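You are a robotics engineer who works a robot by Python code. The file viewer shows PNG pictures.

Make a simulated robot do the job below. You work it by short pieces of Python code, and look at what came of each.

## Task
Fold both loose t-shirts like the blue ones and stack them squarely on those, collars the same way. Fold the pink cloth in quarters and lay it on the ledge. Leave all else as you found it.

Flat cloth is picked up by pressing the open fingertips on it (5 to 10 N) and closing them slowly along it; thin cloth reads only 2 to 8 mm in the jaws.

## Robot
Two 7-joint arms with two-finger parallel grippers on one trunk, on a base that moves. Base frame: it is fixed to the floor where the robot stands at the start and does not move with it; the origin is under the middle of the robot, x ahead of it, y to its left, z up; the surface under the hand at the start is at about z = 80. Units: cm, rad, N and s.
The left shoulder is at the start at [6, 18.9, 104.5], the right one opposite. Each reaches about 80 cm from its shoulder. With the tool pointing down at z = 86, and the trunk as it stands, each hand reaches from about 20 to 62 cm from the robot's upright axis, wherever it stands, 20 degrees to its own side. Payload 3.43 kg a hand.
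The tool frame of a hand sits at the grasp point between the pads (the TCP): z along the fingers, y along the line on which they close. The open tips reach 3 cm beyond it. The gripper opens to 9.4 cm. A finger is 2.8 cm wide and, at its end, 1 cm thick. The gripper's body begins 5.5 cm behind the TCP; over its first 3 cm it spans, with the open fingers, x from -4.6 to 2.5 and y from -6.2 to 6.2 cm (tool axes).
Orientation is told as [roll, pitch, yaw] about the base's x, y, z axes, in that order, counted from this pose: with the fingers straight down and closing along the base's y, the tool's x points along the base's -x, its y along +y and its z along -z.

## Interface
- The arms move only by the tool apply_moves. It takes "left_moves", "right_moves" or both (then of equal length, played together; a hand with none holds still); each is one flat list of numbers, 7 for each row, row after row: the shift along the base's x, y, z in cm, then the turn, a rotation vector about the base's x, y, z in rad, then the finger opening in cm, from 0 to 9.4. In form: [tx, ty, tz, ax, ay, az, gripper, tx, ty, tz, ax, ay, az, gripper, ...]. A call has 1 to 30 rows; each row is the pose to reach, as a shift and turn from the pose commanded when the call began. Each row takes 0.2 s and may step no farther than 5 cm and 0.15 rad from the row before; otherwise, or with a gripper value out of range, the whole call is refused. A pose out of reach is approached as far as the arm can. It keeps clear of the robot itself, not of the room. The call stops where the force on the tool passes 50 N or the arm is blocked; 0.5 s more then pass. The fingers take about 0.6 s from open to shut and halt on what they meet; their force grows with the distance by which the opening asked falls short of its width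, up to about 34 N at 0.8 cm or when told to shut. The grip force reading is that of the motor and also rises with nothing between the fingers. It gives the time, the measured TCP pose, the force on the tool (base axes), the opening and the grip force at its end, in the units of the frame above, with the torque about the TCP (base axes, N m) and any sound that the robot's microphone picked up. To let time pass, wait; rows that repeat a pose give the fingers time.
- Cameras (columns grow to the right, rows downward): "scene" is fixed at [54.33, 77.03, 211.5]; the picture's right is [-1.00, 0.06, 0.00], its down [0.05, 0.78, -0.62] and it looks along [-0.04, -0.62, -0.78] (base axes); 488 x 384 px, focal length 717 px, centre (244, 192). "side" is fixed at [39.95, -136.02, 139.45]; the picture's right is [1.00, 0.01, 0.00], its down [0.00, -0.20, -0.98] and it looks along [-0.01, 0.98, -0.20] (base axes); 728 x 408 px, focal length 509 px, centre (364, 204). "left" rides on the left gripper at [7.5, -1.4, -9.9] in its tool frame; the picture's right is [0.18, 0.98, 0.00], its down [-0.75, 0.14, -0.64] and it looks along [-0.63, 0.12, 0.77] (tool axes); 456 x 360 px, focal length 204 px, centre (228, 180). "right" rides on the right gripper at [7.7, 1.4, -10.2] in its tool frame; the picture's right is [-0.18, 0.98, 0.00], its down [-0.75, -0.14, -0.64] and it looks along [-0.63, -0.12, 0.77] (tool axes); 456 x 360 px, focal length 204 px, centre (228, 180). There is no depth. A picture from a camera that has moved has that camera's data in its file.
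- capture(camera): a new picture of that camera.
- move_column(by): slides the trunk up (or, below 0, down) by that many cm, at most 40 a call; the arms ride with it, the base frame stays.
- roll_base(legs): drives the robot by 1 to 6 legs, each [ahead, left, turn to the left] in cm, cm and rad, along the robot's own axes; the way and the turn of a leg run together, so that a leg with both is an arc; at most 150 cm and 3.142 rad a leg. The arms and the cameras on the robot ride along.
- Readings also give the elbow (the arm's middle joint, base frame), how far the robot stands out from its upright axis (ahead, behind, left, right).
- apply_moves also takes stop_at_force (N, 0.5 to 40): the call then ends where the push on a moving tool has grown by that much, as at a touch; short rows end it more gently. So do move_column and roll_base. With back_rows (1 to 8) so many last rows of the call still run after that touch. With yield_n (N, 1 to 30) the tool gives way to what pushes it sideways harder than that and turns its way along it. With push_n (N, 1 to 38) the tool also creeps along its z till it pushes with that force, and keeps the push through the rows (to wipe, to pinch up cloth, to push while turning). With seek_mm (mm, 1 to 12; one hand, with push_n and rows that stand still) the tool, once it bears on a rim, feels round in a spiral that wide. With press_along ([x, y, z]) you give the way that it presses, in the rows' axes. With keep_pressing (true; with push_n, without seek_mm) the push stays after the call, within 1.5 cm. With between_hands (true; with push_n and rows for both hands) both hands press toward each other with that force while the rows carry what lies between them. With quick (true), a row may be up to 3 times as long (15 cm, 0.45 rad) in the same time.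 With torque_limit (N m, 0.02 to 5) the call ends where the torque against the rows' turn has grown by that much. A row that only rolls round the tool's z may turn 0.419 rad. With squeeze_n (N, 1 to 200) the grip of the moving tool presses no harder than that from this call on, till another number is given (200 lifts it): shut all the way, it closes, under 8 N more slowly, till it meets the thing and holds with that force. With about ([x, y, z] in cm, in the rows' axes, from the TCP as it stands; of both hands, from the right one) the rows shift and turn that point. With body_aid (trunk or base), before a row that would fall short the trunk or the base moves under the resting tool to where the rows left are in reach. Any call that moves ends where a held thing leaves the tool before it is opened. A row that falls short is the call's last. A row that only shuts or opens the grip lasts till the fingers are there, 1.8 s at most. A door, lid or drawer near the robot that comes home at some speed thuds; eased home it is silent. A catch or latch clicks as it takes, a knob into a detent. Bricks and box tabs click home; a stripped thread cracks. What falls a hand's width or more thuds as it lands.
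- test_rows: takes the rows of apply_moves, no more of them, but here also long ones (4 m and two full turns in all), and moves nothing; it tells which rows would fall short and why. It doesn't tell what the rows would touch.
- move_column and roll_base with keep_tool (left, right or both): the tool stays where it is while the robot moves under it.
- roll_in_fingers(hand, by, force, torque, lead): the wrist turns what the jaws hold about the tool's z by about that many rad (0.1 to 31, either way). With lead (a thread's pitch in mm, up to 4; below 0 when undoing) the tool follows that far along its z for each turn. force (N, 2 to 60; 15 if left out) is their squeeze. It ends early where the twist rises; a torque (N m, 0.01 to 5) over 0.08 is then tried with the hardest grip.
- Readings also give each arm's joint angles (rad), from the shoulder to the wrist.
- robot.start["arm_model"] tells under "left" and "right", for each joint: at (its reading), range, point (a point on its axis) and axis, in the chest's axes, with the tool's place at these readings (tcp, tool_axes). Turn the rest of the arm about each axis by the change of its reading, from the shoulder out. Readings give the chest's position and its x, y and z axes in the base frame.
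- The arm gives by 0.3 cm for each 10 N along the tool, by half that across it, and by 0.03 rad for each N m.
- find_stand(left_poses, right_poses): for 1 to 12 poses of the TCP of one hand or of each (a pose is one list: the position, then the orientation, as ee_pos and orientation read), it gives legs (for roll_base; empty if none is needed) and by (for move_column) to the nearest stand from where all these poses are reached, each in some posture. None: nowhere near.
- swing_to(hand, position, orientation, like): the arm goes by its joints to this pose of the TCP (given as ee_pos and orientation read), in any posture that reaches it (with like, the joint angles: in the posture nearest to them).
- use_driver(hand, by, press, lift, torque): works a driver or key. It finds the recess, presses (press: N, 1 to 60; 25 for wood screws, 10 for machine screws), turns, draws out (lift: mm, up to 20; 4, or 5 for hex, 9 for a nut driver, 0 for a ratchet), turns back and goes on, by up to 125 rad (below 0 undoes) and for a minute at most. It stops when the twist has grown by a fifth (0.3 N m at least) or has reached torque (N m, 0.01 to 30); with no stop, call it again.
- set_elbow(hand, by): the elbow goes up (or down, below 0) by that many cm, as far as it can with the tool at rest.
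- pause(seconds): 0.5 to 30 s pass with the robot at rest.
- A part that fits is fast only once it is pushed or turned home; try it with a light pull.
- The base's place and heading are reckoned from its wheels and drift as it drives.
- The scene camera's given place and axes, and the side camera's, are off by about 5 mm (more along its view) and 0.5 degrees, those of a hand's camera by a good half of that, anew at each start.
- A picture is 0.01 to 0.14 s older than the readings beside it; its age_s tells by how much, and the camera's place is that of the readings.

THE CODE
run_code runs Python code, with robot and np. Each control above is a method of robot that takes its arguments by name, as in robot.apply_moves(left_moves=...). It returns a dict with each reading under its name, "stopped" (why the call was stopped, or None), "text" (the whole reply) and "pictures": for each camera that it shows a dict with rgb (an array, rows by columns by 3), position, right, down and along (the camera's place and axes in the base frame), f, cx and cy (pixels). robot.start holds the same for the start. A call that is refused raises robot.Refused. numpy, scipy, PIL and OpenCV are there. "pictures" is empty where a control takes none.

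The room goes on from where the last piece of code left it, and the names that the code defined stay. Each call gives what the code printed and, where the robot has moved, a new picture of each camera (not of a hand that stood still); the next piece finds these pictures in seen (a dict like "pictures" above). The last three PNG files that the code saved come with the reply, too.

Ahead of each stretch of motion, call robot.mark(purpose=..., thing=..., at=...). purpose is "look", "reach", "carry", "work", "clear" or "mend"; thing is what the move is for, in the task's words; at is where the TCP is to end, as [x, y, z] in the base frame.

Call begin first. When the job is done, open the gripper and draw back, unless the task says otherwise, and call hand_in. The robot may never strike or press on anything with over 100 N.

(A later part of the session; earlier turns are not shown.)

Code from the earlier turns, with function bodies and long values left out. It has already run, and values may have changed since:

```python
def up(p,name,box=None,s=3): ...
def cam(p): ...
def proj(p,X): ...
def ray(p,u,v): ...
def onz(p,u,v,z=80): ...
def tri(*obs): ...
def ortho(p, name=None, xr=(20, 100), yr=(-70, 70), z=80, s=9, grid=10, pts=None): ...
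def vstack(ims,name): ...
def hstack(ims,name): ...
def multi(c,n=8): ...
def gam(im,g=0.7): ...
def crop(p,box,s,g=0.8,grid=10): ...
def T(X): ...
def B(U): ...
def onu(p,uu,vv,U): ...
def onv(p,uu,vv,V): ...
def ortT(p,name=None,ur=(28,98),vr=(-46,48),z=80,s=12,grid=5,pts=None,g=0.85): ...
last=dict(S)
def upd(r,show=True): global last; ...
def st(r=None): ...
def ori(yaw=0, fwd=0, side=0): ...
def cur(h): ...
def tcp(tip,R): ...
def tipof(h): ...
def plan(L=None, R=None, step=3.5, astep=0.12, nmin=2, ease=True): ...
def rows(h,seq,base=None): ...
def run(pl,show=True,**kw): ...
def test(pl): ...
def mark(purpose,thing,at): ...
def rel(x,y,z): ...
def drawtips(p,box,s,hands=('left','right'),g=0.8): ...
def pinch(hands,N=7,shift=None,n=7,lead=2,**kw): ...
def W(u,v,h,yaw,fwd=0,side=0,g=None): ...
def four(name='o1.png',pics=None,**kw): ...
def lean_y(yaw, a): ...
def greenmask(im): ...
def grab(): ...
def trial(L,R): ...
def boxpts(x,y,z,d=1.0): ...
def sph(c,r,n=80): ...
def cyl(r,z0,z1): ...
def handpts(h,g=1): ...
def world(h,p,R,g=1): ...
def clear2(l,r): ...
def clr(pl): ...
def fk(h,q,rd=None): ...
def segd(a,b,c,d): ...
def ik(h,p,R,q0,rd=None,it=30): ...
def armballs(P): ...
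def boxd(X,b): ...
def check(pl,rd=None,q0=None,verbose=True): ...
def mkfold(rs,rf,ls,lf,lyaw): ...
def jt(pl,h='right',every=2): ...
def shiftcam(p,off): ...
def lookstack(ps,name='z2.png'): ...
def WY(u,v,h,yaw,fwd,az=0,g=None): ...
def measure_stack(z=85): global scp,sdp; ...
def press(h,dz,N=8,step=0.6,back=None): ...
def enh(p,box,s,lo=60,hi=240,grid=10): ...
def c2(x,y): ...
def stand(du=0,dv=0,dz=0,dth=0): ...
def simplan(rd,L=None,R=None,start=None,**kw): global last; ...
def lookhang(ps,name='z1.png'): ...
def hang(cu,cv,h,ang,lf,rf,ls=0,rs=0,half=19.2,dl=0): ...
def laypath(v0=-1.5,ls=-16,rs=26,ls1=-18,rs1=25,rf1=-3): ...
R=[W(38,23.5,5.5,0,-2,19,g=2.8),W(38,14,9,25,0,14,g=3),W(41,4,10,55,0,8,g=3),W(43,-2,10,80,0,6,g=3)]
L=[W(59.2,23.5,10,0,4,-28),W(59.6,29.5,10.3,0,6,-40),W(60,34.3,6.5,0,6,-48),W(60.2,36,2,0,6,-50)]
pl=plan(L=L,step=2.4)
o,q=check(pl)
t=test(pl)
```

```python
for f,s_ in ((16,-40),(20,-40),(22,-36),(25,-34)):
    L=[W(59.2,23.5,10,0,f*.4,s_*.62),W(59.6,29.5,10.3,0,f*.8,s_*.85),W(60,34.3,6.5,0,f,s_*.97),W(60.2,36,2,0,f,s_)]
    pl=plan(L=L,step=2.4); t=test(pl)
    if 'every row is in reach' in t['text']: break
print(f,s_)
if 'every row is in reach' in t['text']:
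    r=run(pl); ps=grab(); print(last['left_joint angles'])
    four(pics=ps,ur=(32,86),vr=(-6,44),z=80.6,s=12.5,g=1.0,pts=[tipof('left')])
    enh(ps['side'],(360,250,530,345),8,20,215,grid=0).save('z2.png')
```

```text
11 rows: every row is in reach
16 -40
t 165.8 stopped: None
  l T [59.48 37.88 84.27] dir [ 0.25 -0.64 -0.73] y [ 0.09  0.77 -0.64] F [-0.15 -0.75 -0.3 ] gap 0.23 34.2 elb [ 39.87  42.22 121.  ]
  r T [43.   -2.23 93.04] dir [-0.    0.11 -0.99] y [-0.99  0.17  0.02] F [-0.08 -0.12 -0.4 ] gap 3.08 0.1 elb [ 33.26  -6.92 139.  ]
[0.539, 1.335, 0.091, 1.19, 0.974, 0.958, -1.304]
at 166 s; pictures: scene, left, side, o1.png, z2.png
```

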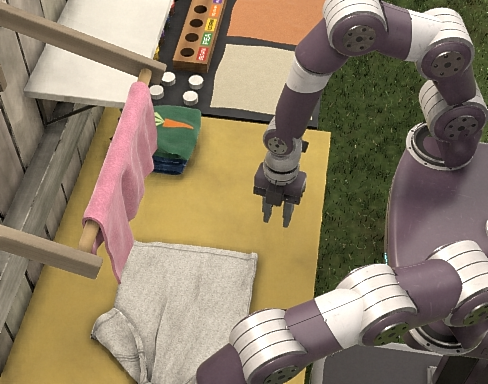

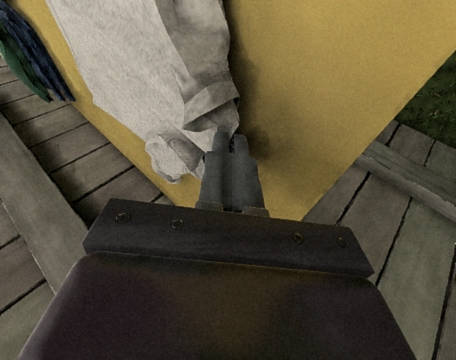

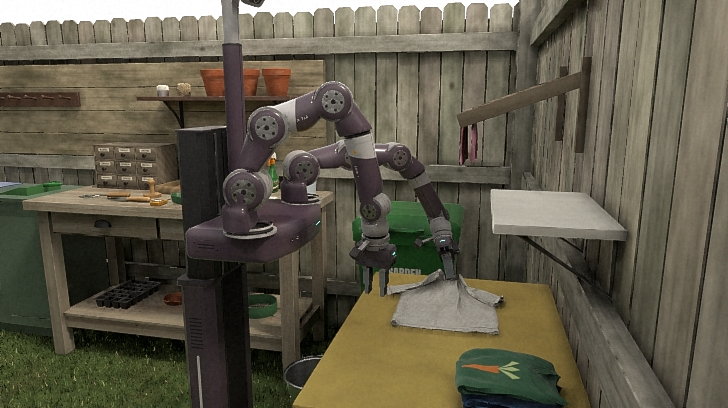

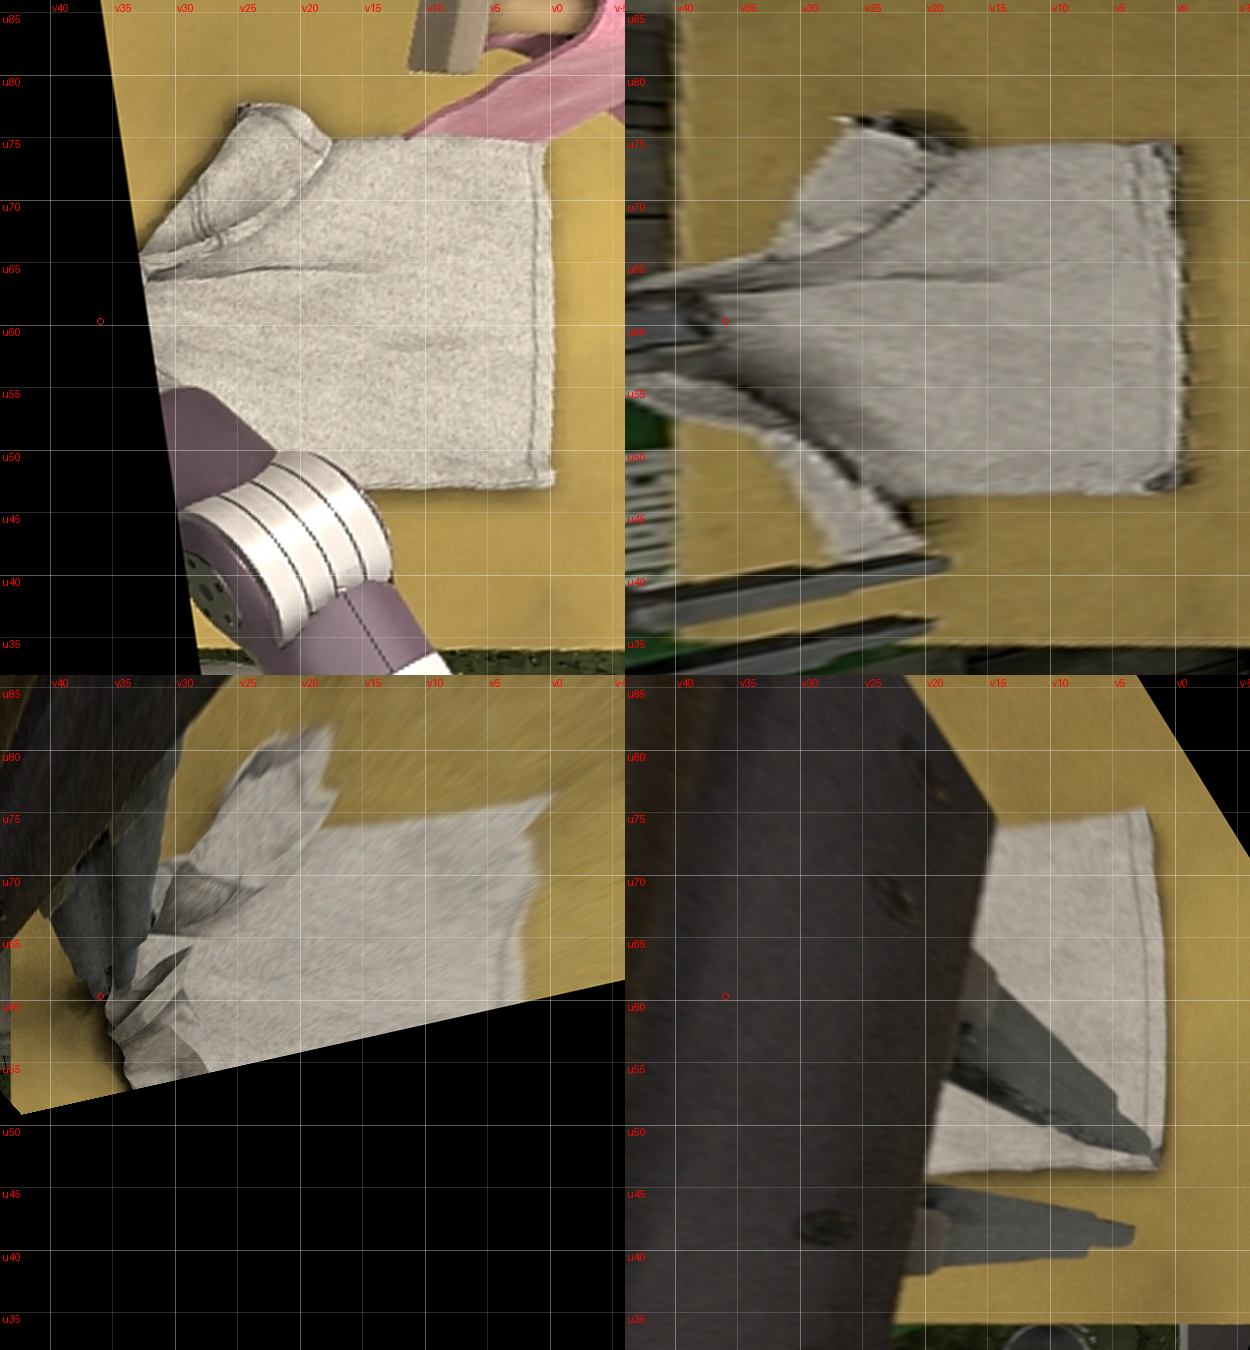

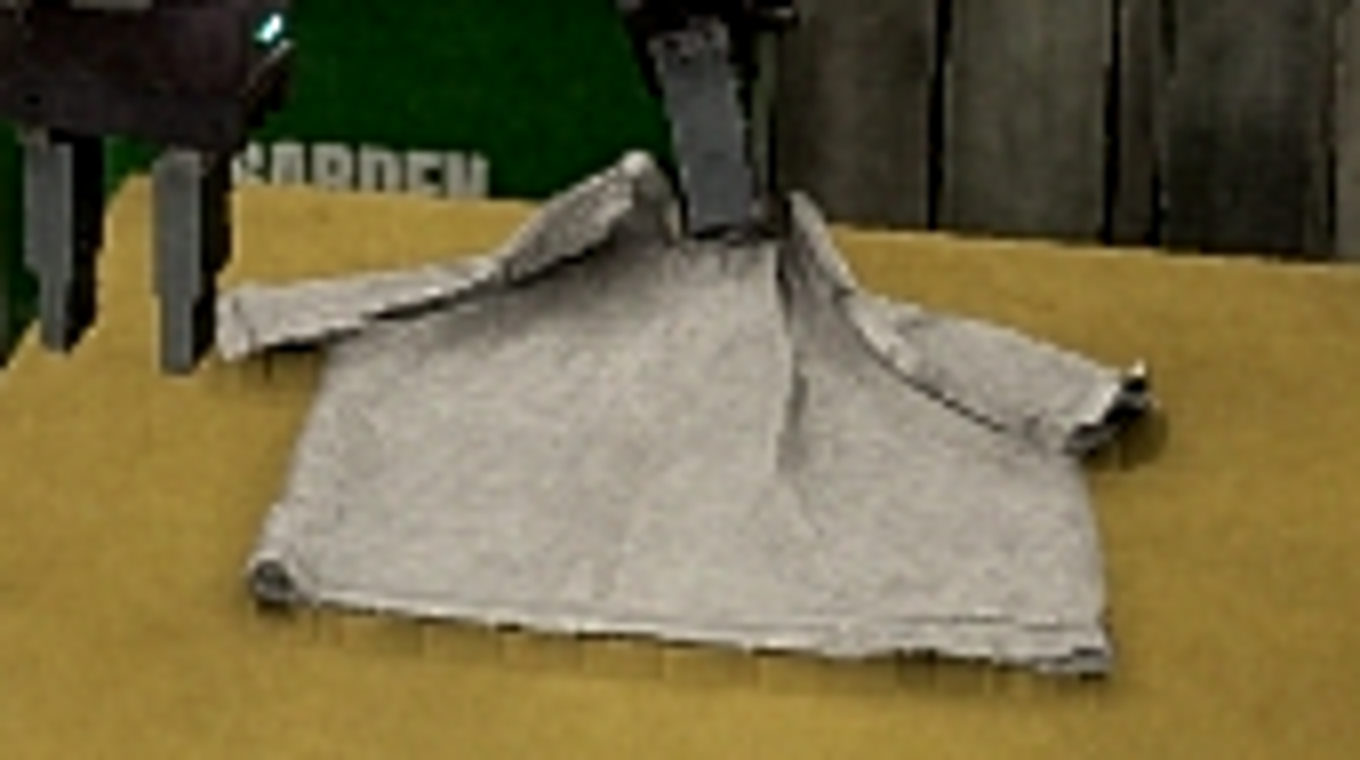

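```python
R=[W(42.5,10,9,75,0,6,g=3),W(42,19.5,6.5,60,0,4,g=3)]
pl=plan(R=R,step=3); o,q=check(pl); t=test(pl)
if 'every row is in reach' in t['text'] and min(o['arm-arm'])>3.5:
    mark('reach','grey t-shirt, near sleeve',R[-1][0]); r=run(pl); ps=grab(); H4=multi('right',5)
    hstack([enh(H4,(100,0,400,220),3,20,215,grid=20),enh(ps['left'],(60,0,300,200),2.5,20,215,grid=20)],'z2.png')
    hstack([ortT(H4,ur=(32,62),vr=(10,42),z=81,s=20,g=1,grid=2),ortT(shiftcam(ps['side'],[.2,1.2,0]),ur=(32,62),vr=(10,42),z=81,s=20,g=1,grid=2)],'o1.png')
```

```text
{'arm-arm': (13.0, 8), 'hand-hand': (18.2, 8), 'ikerr': (0.0, 2), 'lowest': (6.4, 8), 'chest': (12.4, 8), 'ledge': (22.6, 0), 'pink': (16.2, 4), 'rail': (18.5, 2), 'fence': (42.1, 0)} of 9
9 rows: every row is in reach
t 168.7 stopped: None
  l T [59.48 37.88 84.27] dir [ 0.25 -0.64 -0.73] y [ 0.09  0.77 -0.64] F [-0.22 -0.87 -0.3 ] gap 0.23 33.5 elb [ 39.87  42.22 121.  ]
  r T [42.01 19.19 89.61] dir [ 0.    0.07 -1.  ] y [-0.87  0.49  0.03] F [-0.04  0.2  -0.8 ] gap 3.08 0.0 elb [ 31.82   7.6  133.48]
at 169 s; pictures: scene, right, side, z2.png, o1.png
```

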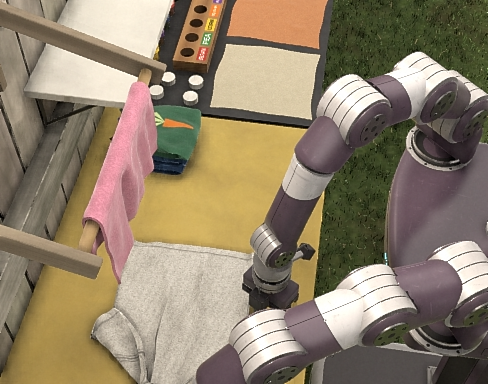

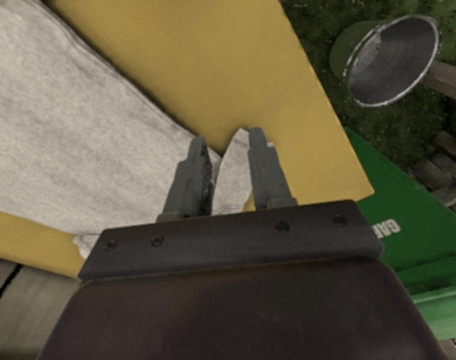

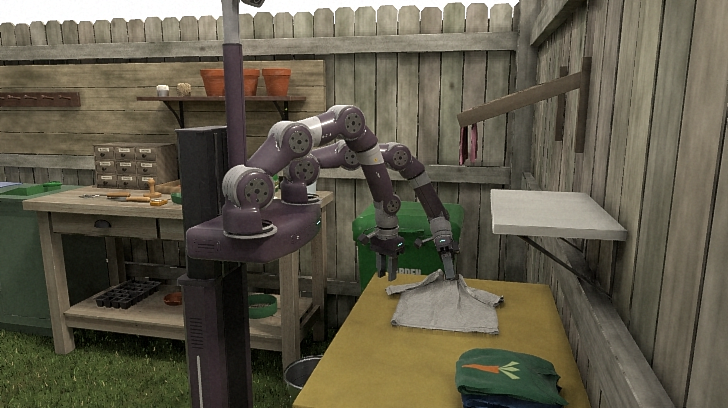

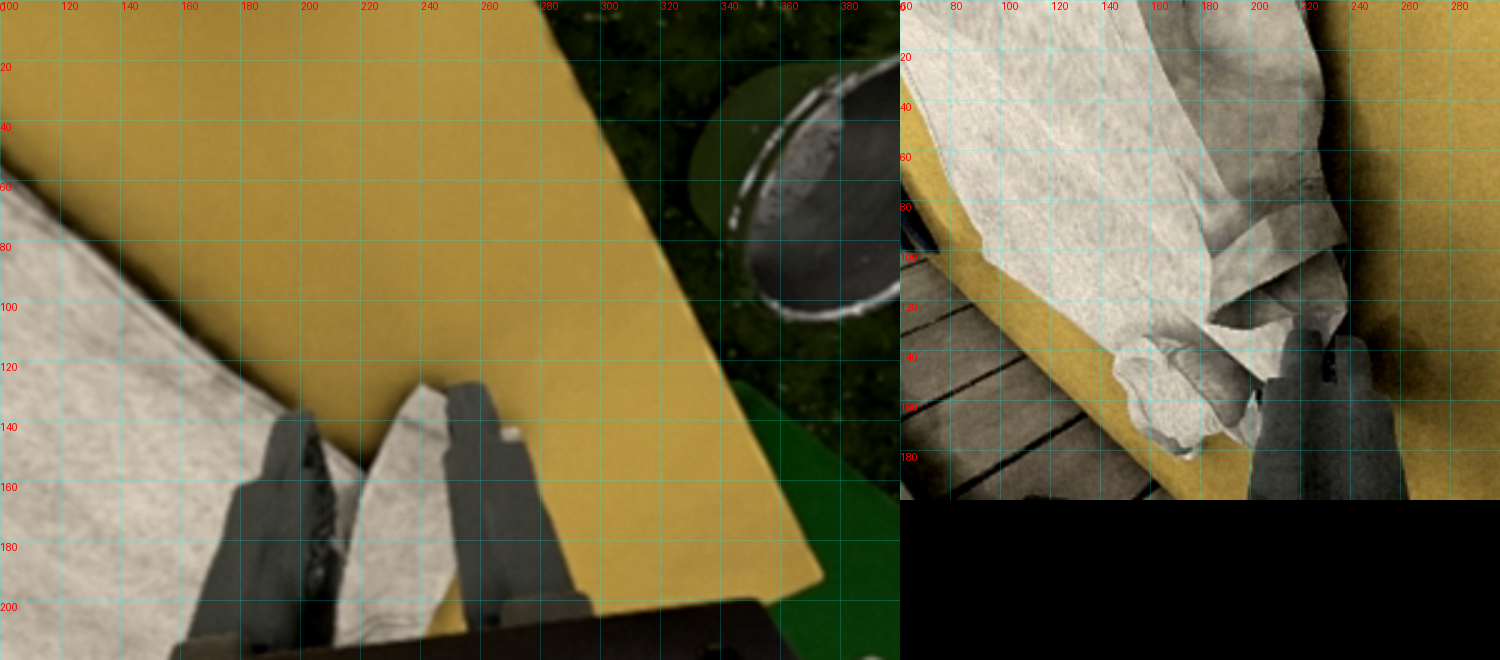

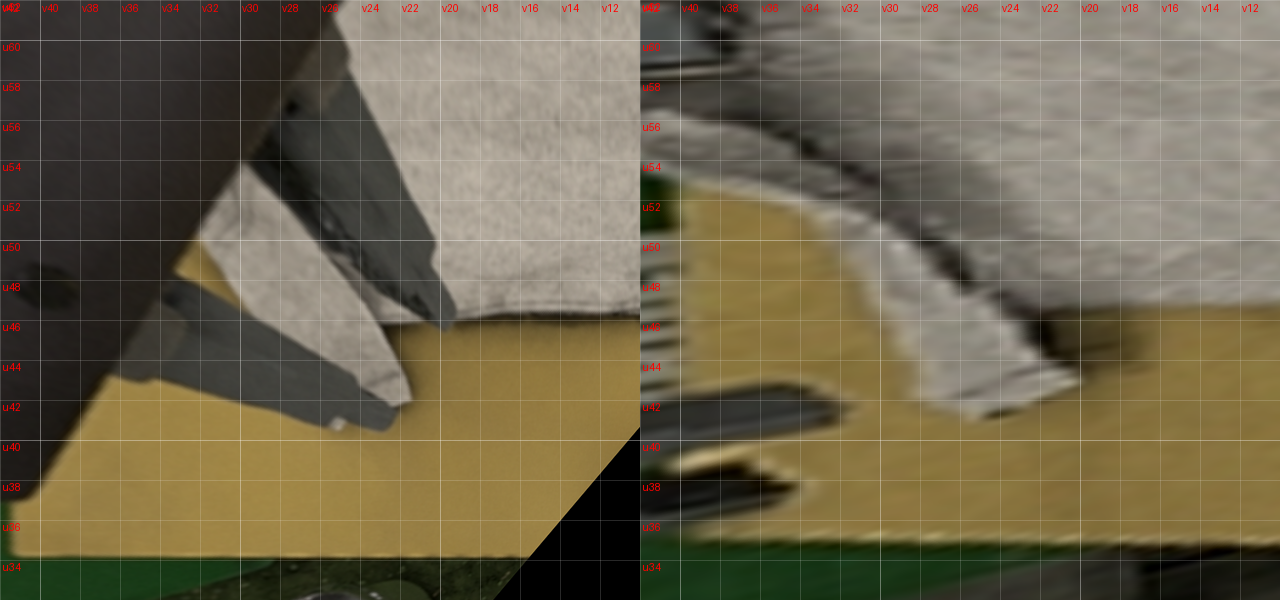

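```python
st()
P=grab()
print(P.keys())
four(pics=P,ur=(30,95),vr=(-10,45),z=80.6,s=12)
import inspect
```

```text
t 168.7 stopped: None
  l T [59.48 37.88 84.27] dir [ 0.25 -0.64 -0.73] y [ 0.09  0.77 -0.64] F [-0.22 -0.87 -0.3 ] gap 0.23 33.5 elb [ 39.87  42.22 121.  ]
  r T [42.01 19.19 89.61] dir [ 0.    0.07 -1.  ] y [-0.87  0.49  0.03] F [-0.04  0.2  -0.8 ] gap 3.08 0.0 elb [ 31.82   7.6  133.48]
dict_keys(['scene', 'side', 'left', 'right'])
at 169 s; pictures: o1.png
```

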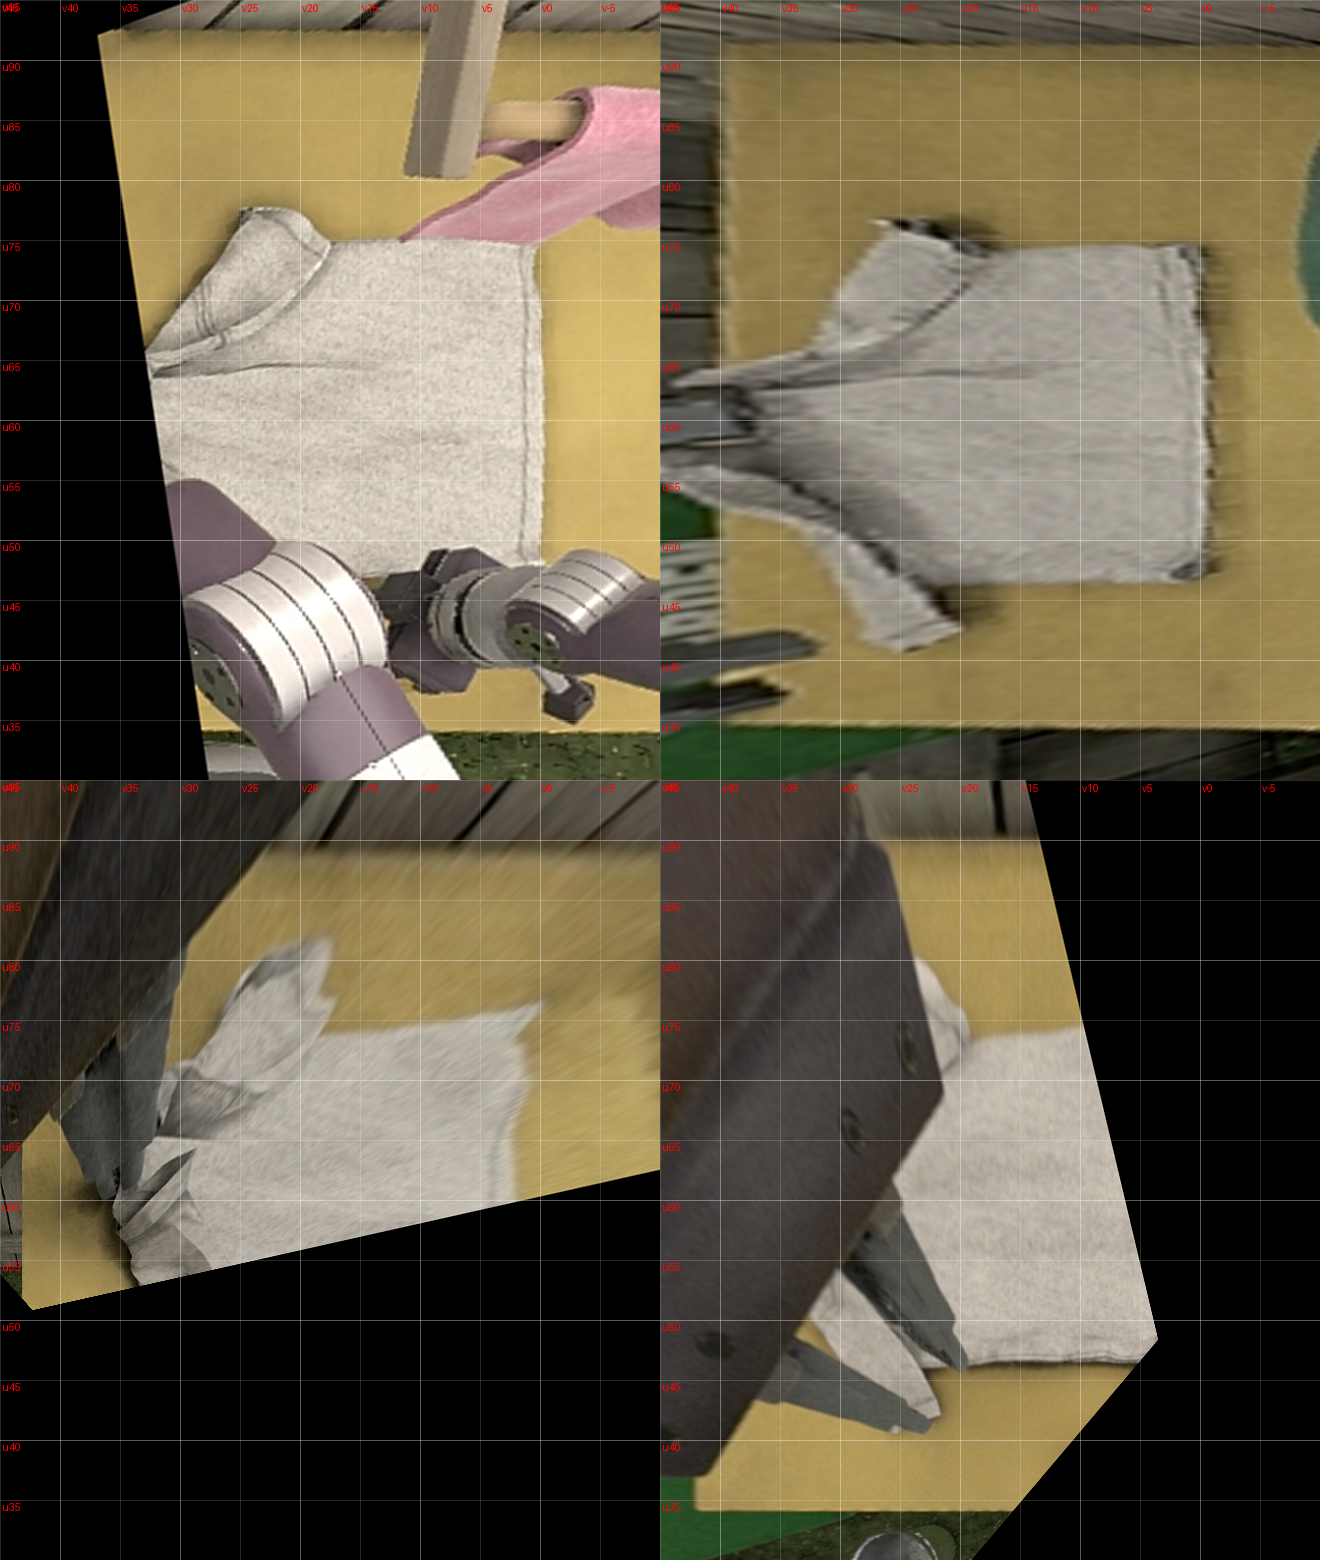

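```python
r_=multi('right',4); l_=multi('left',4); s_=multi('side',6)
crop(r_,(0,0,456,360),3).save('o1.png')
crop(l_,(0,0,456,360),3).save('o2.png')
```

```text
at 169 s; pictures: o1.png, o2.png
```

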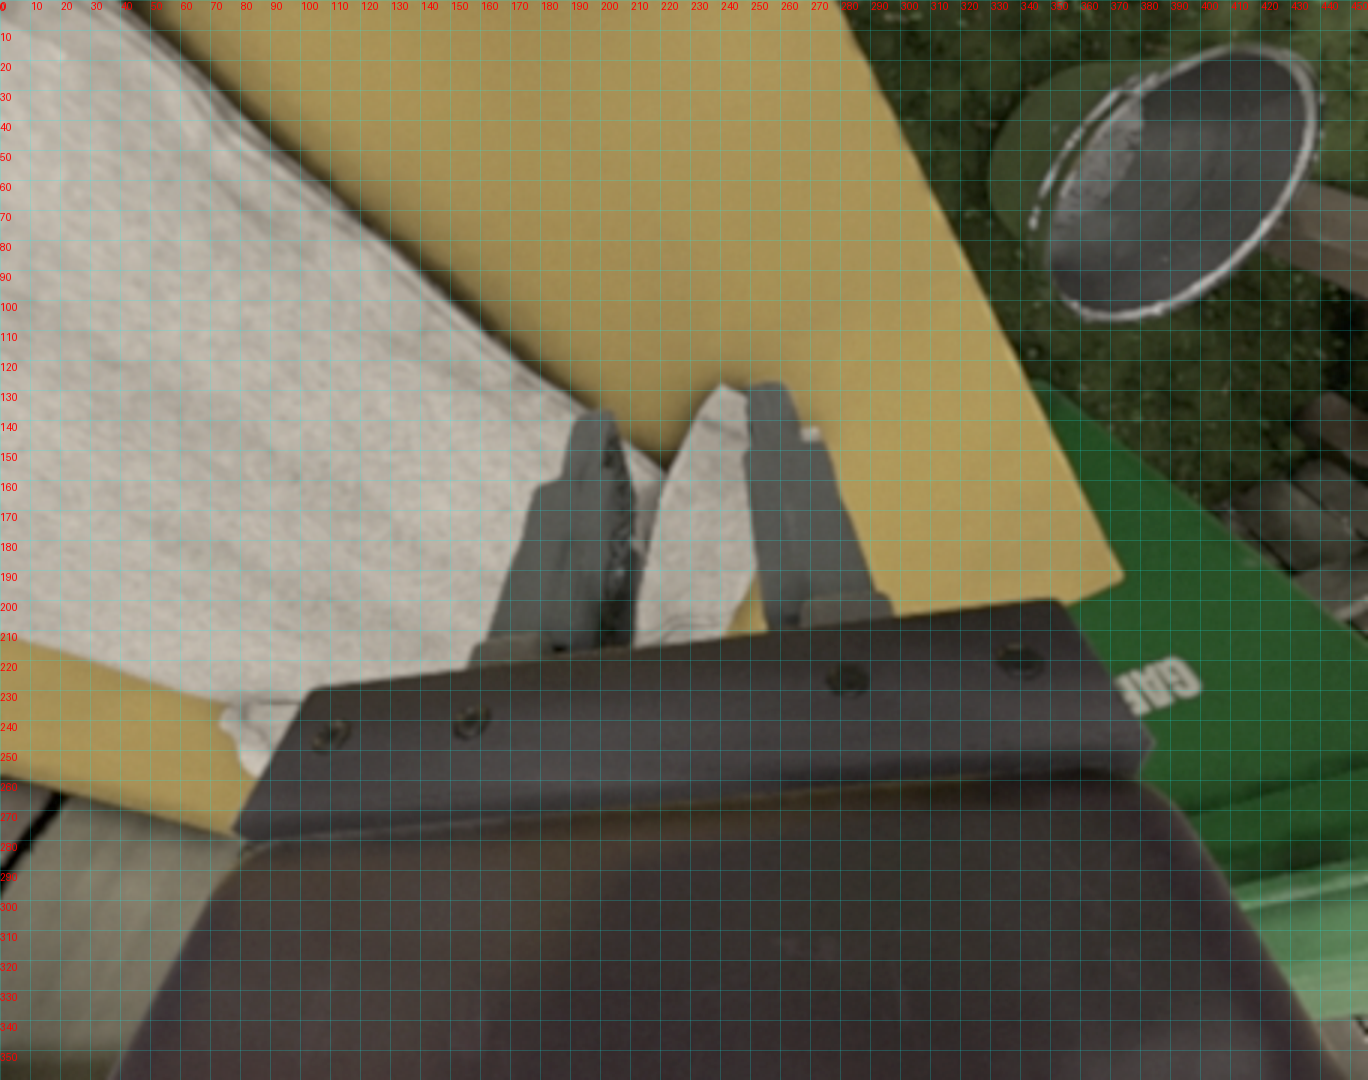

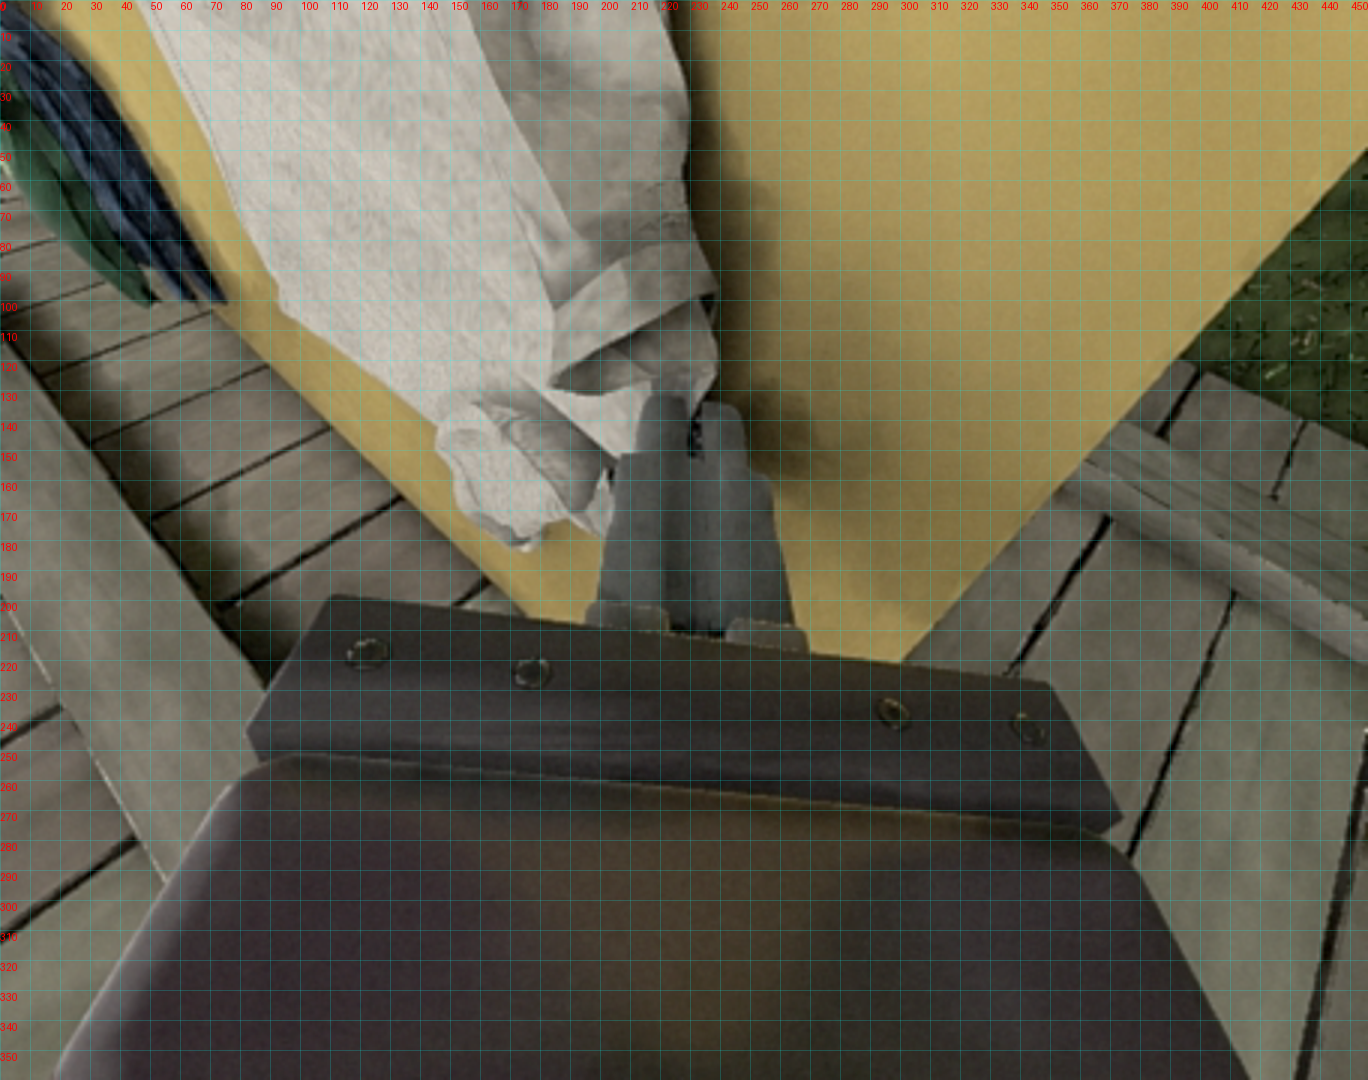

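```python
S=shiftcam(s_,[0.2,1.2,0])
pts=np.array([[42.2,21.6,81],[40.8,25.5,80.5],[60,36,82],[74,18.7,81]])
print(proj(S,B(pts)))
enh(s_,(350,225,520,305),8,lo=30,hi=220).save('o1.png')
c_=multi('scene',5); C=shiftcam(c_,[-0.7,1.2,0])
print(proj(C,B(pts)))
crop(c_,(0,120,260,384),4.5).save('o2.png')
```

```text
[[387.03 292.97]
 [384.82 289.57]
 [448.72 278.4 ]
 [494.19 305.75]]
[[264.28 340.43]
 [268.68 360.37]
 [160.99 393.9 ]
 [113.55 307.06]]
at 169 s; pictures: o1.png, o2.png
```

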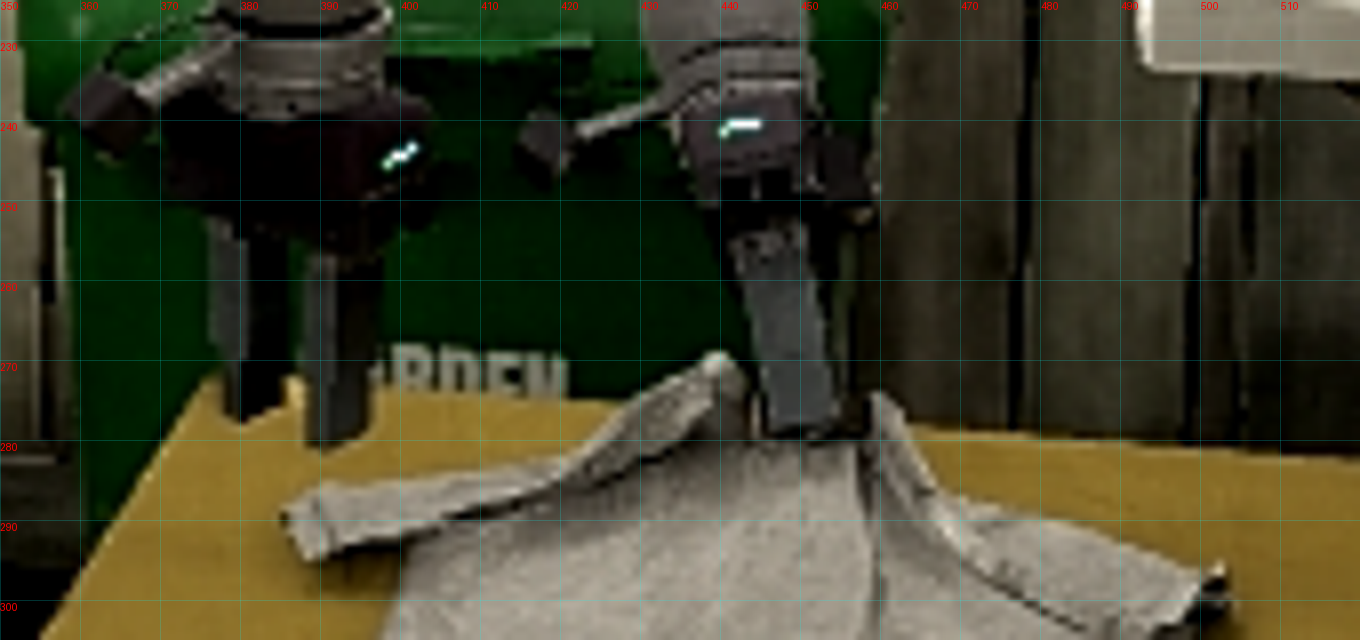

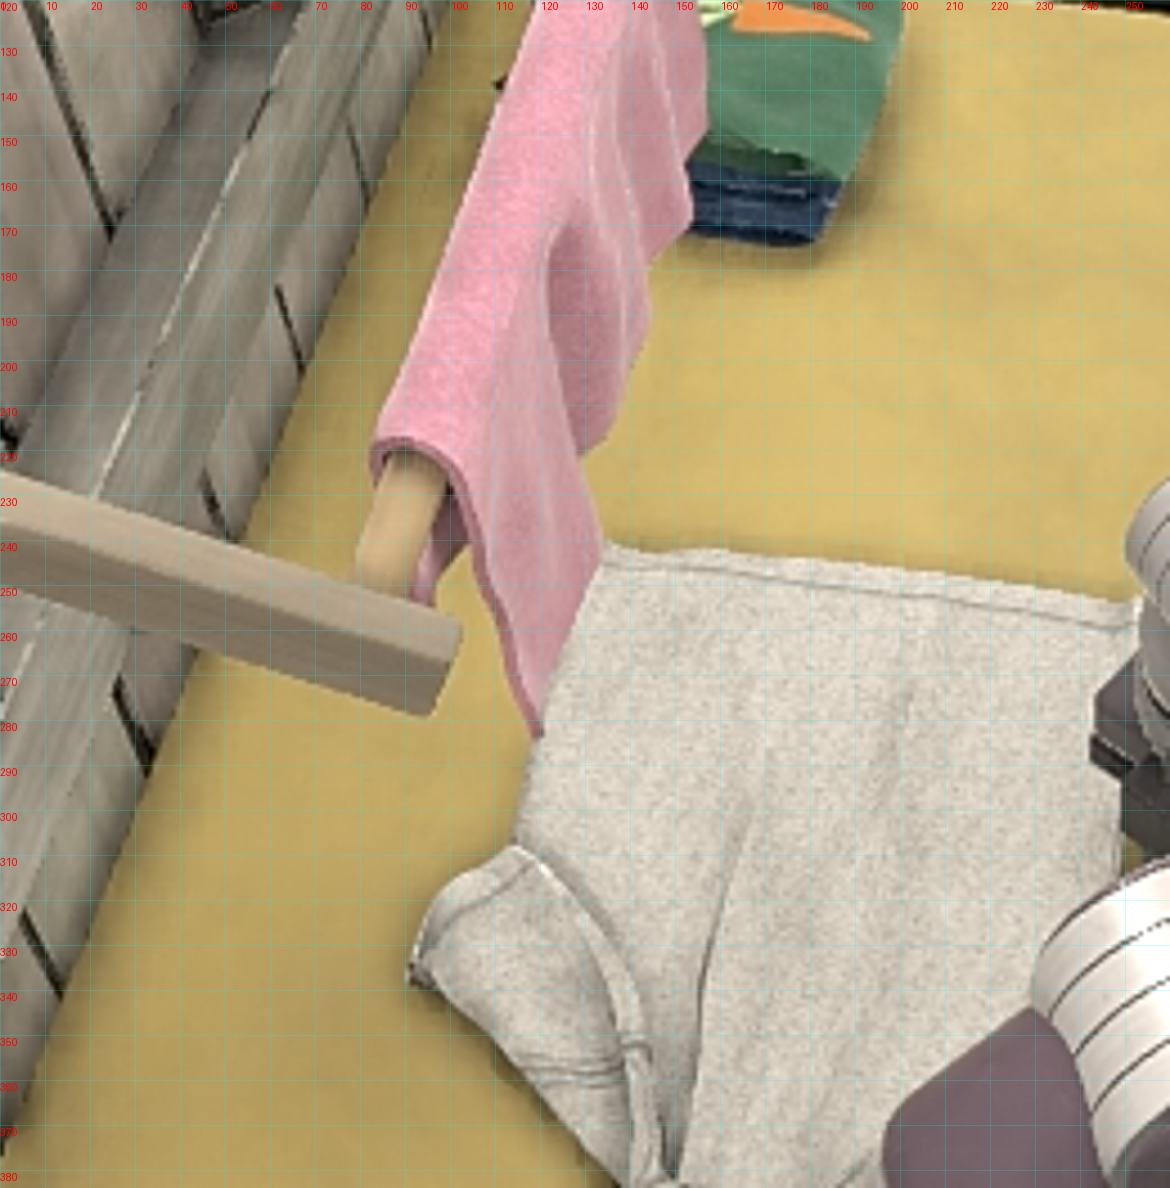

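```python
X,e=tri((r_,238,128),(S,387.3,294.6)); print(T(X),e)
X,e=tri((r_,269,146),(S,384.5,289.5)); print(T(X),e)
for px in [(238,128),(230,140),(222,158),(216,180),(212,205),(247,132),(269,146),(250,192),(240,208)]:
    print(px,T(onz(r_,*px,z=81)).round(1))
pl=plan(R=[W(42.6,23.0,2.2,48,0,4,2.5),W(42.75,23.4,0.5,46,0,4,2.5)],step=2.5)
test(pl);o,q=check(pl)
path=[W(42.3,24.0,3.5,46,0,4,0),W(40.6,26.6,4.6,46,0,4),W(39.0,29.0,3.0,46,0,4),W(38.4,29.8,1.2,46,0,4)]
o,q=simplan(stand(),R=path,start=q)
print(q['right'].round(2))
```

```text
[42.31 21.49 80.52] [0.01, 0.01]
[40.9  25.27 80.69] [0.16, 0.16]
(238, 128) [42.2 21.3 81. ]
(230, 140) [43.6 21.8 81. ]
(222, 158) [45.8 23.  81. ]
(216, 180) [48.6 25.  81. ]
(212, 205) [52.2 28.1 81. ]
(247, 132) [41.8 22.2 81. ]
(269, 146) [41.  25.2 81. ]
(250, 192) [46.7 29.6 81. ]
(240, 208) [49.7 31.3 81. ]
5 rows: every row is in reach
{'arm-arm': (11.2, 3), 'hand-hand': (13.7, 4), 'ikerr': (0.0, 0), 'lowest': (0.4, 4), 'chest': (12.4, 0), 'ledge': (31.6, 0), 'pink': (17.6, 0), 'rail': (21.0, 0), 'fence': (42.4, 4)} of 5
{'arm-arm': (5.2, 4), 'hand-hand': (9.9, 4), 'ikerr': (0.0, 0), 'lowest': (1.2, 4), 'chest': (9.0, 3), 'ledge': (33.2, 0), 'pink': (18.3, 0), 'rail': (21.9, 0), 'fence': (42.5, 0)} of 5
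[-1.    1.11  0.2   1.3   0.08  0.48  0.13]
at 169 s; pictures: scene, side
```

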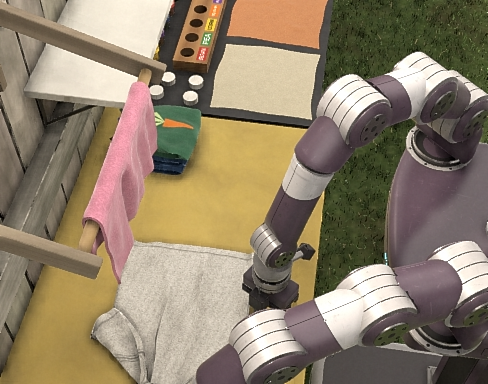

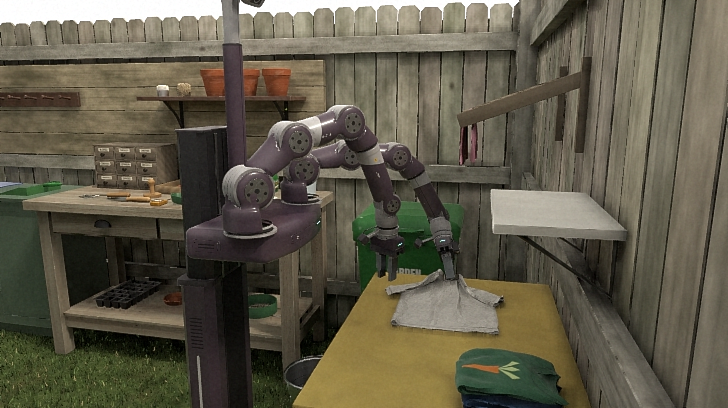

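```python
pl=plan(R=[W(43.0,22.8,2.4,35,0,4,2.5),W(43.2,23.2,0.45,32,0,4,2.5)],step=2.5)
t=test(pl);o,q=check(pl)
if 'every row is in reach' in t['text'] and min(o['arm-arm'])>4:
    mark('reach','grey t-shirt near sleeve',[43.2,23.2,83.5])
    r=run(pl)
    r=pinch(['right'],N=4,shift={'right':[-0.5,0.9,0]},n=5,lead=1,press_along=[0,0,-1])
    print(tipof('right'))
```

```text
6 rows: every row is in reach
{'arm-arm': (11.5, 4), 'hand-hand': (13.8, 5), 'ikerr': (0.0, 5), 'lowest': (0.4, 5), 'chest': (11.8, 2), 'ledge': (31.4, 0), 'pink': (17.4, 1), 'rail': (20.8, 0), 'fence': (42.2, 5)} of 6
t 170.3 stopped: None
  l T [59.48 37.87 84.28] dir [ 0.25 -0.64 -0.73] y [ 0.09  0.77 -0.64] F [-0.34 -0.79 -0.3 ] gap 0.23 34.0 elb [ 39.87  42.22 121.  ]
  r T [43.21 23.   83.53] dir [-0.    0.07 -1.  ] y [-0.53  0.85  0.06] F [-0.7  -0.56  0.3 ] gap 2.5 0.0 elb [ 33.07  10.4  127.02]
t 172.1 stopped: None
  l T [59.47 37.87 84.28] dir [ 0.25 -0.64 -0.73] y [ 0.09  0.77 -0.64] F [-0.25 -0.77 -0.3 ] gap 0.23 34.0 elb [ 39.87  42.22 121.  ]
  r T [42.71 23.84 83.38] dir [-0.    0.07 -1.  ] y [-0.53  0.85  0.06] F [ 0.45 -1.13  5.  ] gap 0.55 6.4 elb [ 32.75  10.87 126.7 ]
[42.71 24.05 80.39]
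at 172 s; pictures: scene, right, side
```

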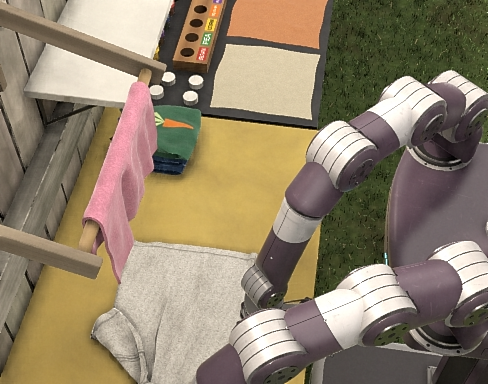

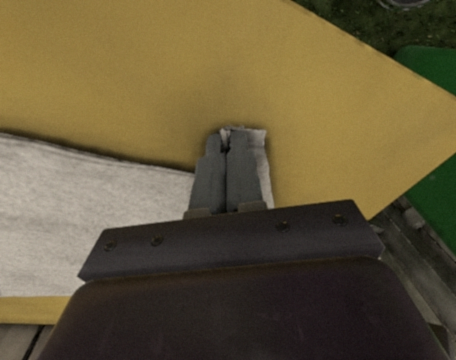

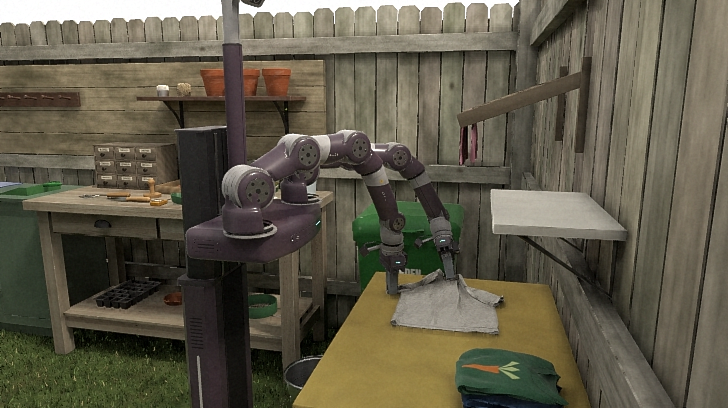

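```python
path=[W(42.4,24.8,3.4,30,0,4,0),W(41.0,27.2,4.6,26,0,4),W(39.9,29.6,3.4,22,0,4),W(39.5,30.6,1.4,20,0,4)]
pl=plan(R=path,step=2.2)
t=test(pl);o,q=check(pl)
if 'every row is in reach' in t['text'] and min(o['arm-arm'])>3.5:
    mark('work','grey t-shirt near sleeve',[39.5,30.6,84.5])
    r=run(pl)
    s_=multi('side',5); enh(s_,(350,225,520,335),8,lo=30,hi=220).save('o1.png')
```

```text
7 rows: every row is in reach
{'arm-arm': (5.3, 6), 'hand-hand': (8.7, 6), 'ikerr': (0.0, 6), 'lowest': (1.2, 0), 'chest': (8.4, 4), 'ledge': (33.5, 0), 'pink': (18.2, 1), 'rail': (22.1, 1), 'fence': (42.7, 0)} of 7
t 174.0 stopped: None
  l T [59.49 37.87 84.28] dir [ 0.25 -0.64 -0.73] y [ 0.09  0.77 -0.64] F [-0.25 -0.77 -0.3 ] gap 0.23 34.5 elb [ 39.87  42.22 121.  ]
  r T [39.47 30.42 84.35] dir [-0.    0.07 -1.  ] y [-0.34  0.94  0.06] F [ 0.16 -0.27 -0.3 ] gap 0.55 4.4 elb [ 29.57  13.88 125.58]
at 174 s; pictures: scene, right, side, o1.png
```

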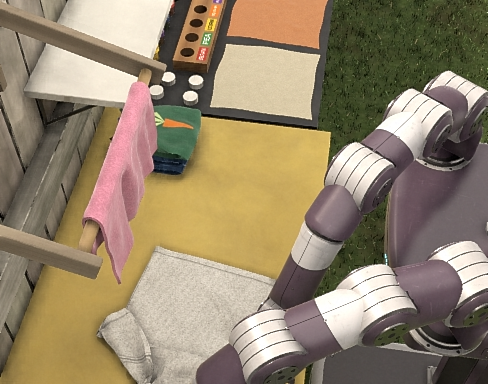

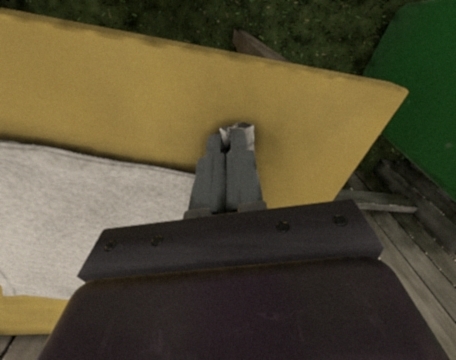

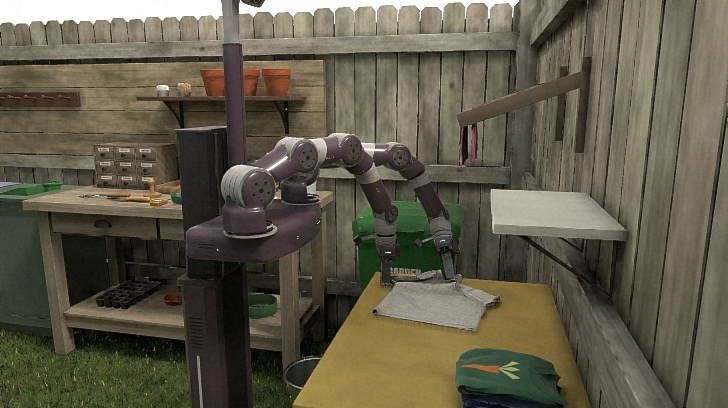

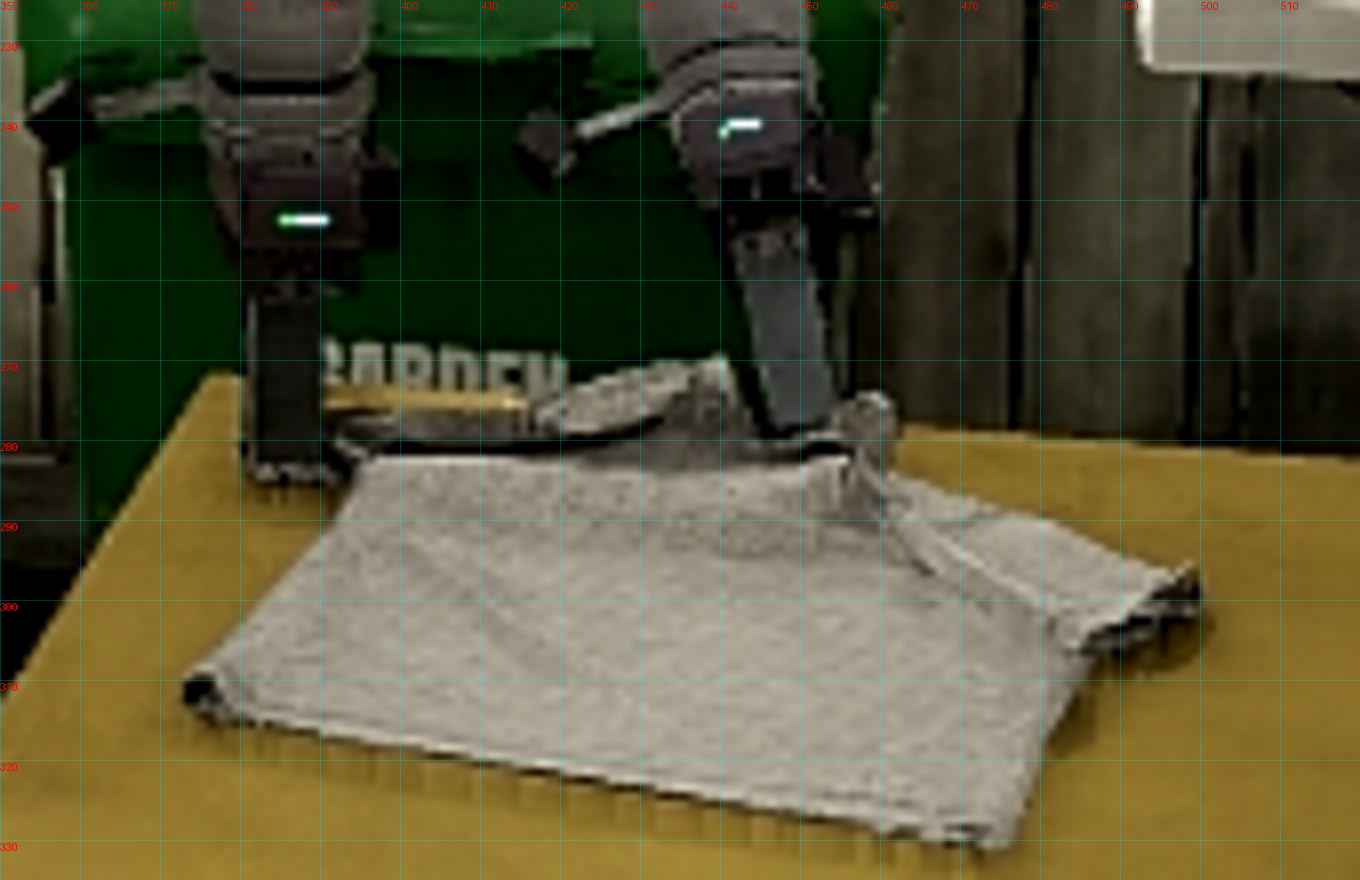

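```python
def shots(n=4):
    P={c:multi(c,n) for c in ('scene','side','left','right')}
    P['side']=shiftcam(P['side'],[0.2,1.2,0]); P['scene']=shiftcam(P['scene'],[-0.7,1.2,0]); return P
P=shots()
four(pics=P,ur=(30,90),vr=(-10,45),z=80.6,s=12)
enh(P['left'],(60,0,330,220),5,lo=30,hi=230).save('o2.png')
enh(P['right'],(120,80,320,240),6,lo=30,hi=230).save('o3.png')
```

```text
at 174 s; pictures: o1.png, o2.png, o3.png
```

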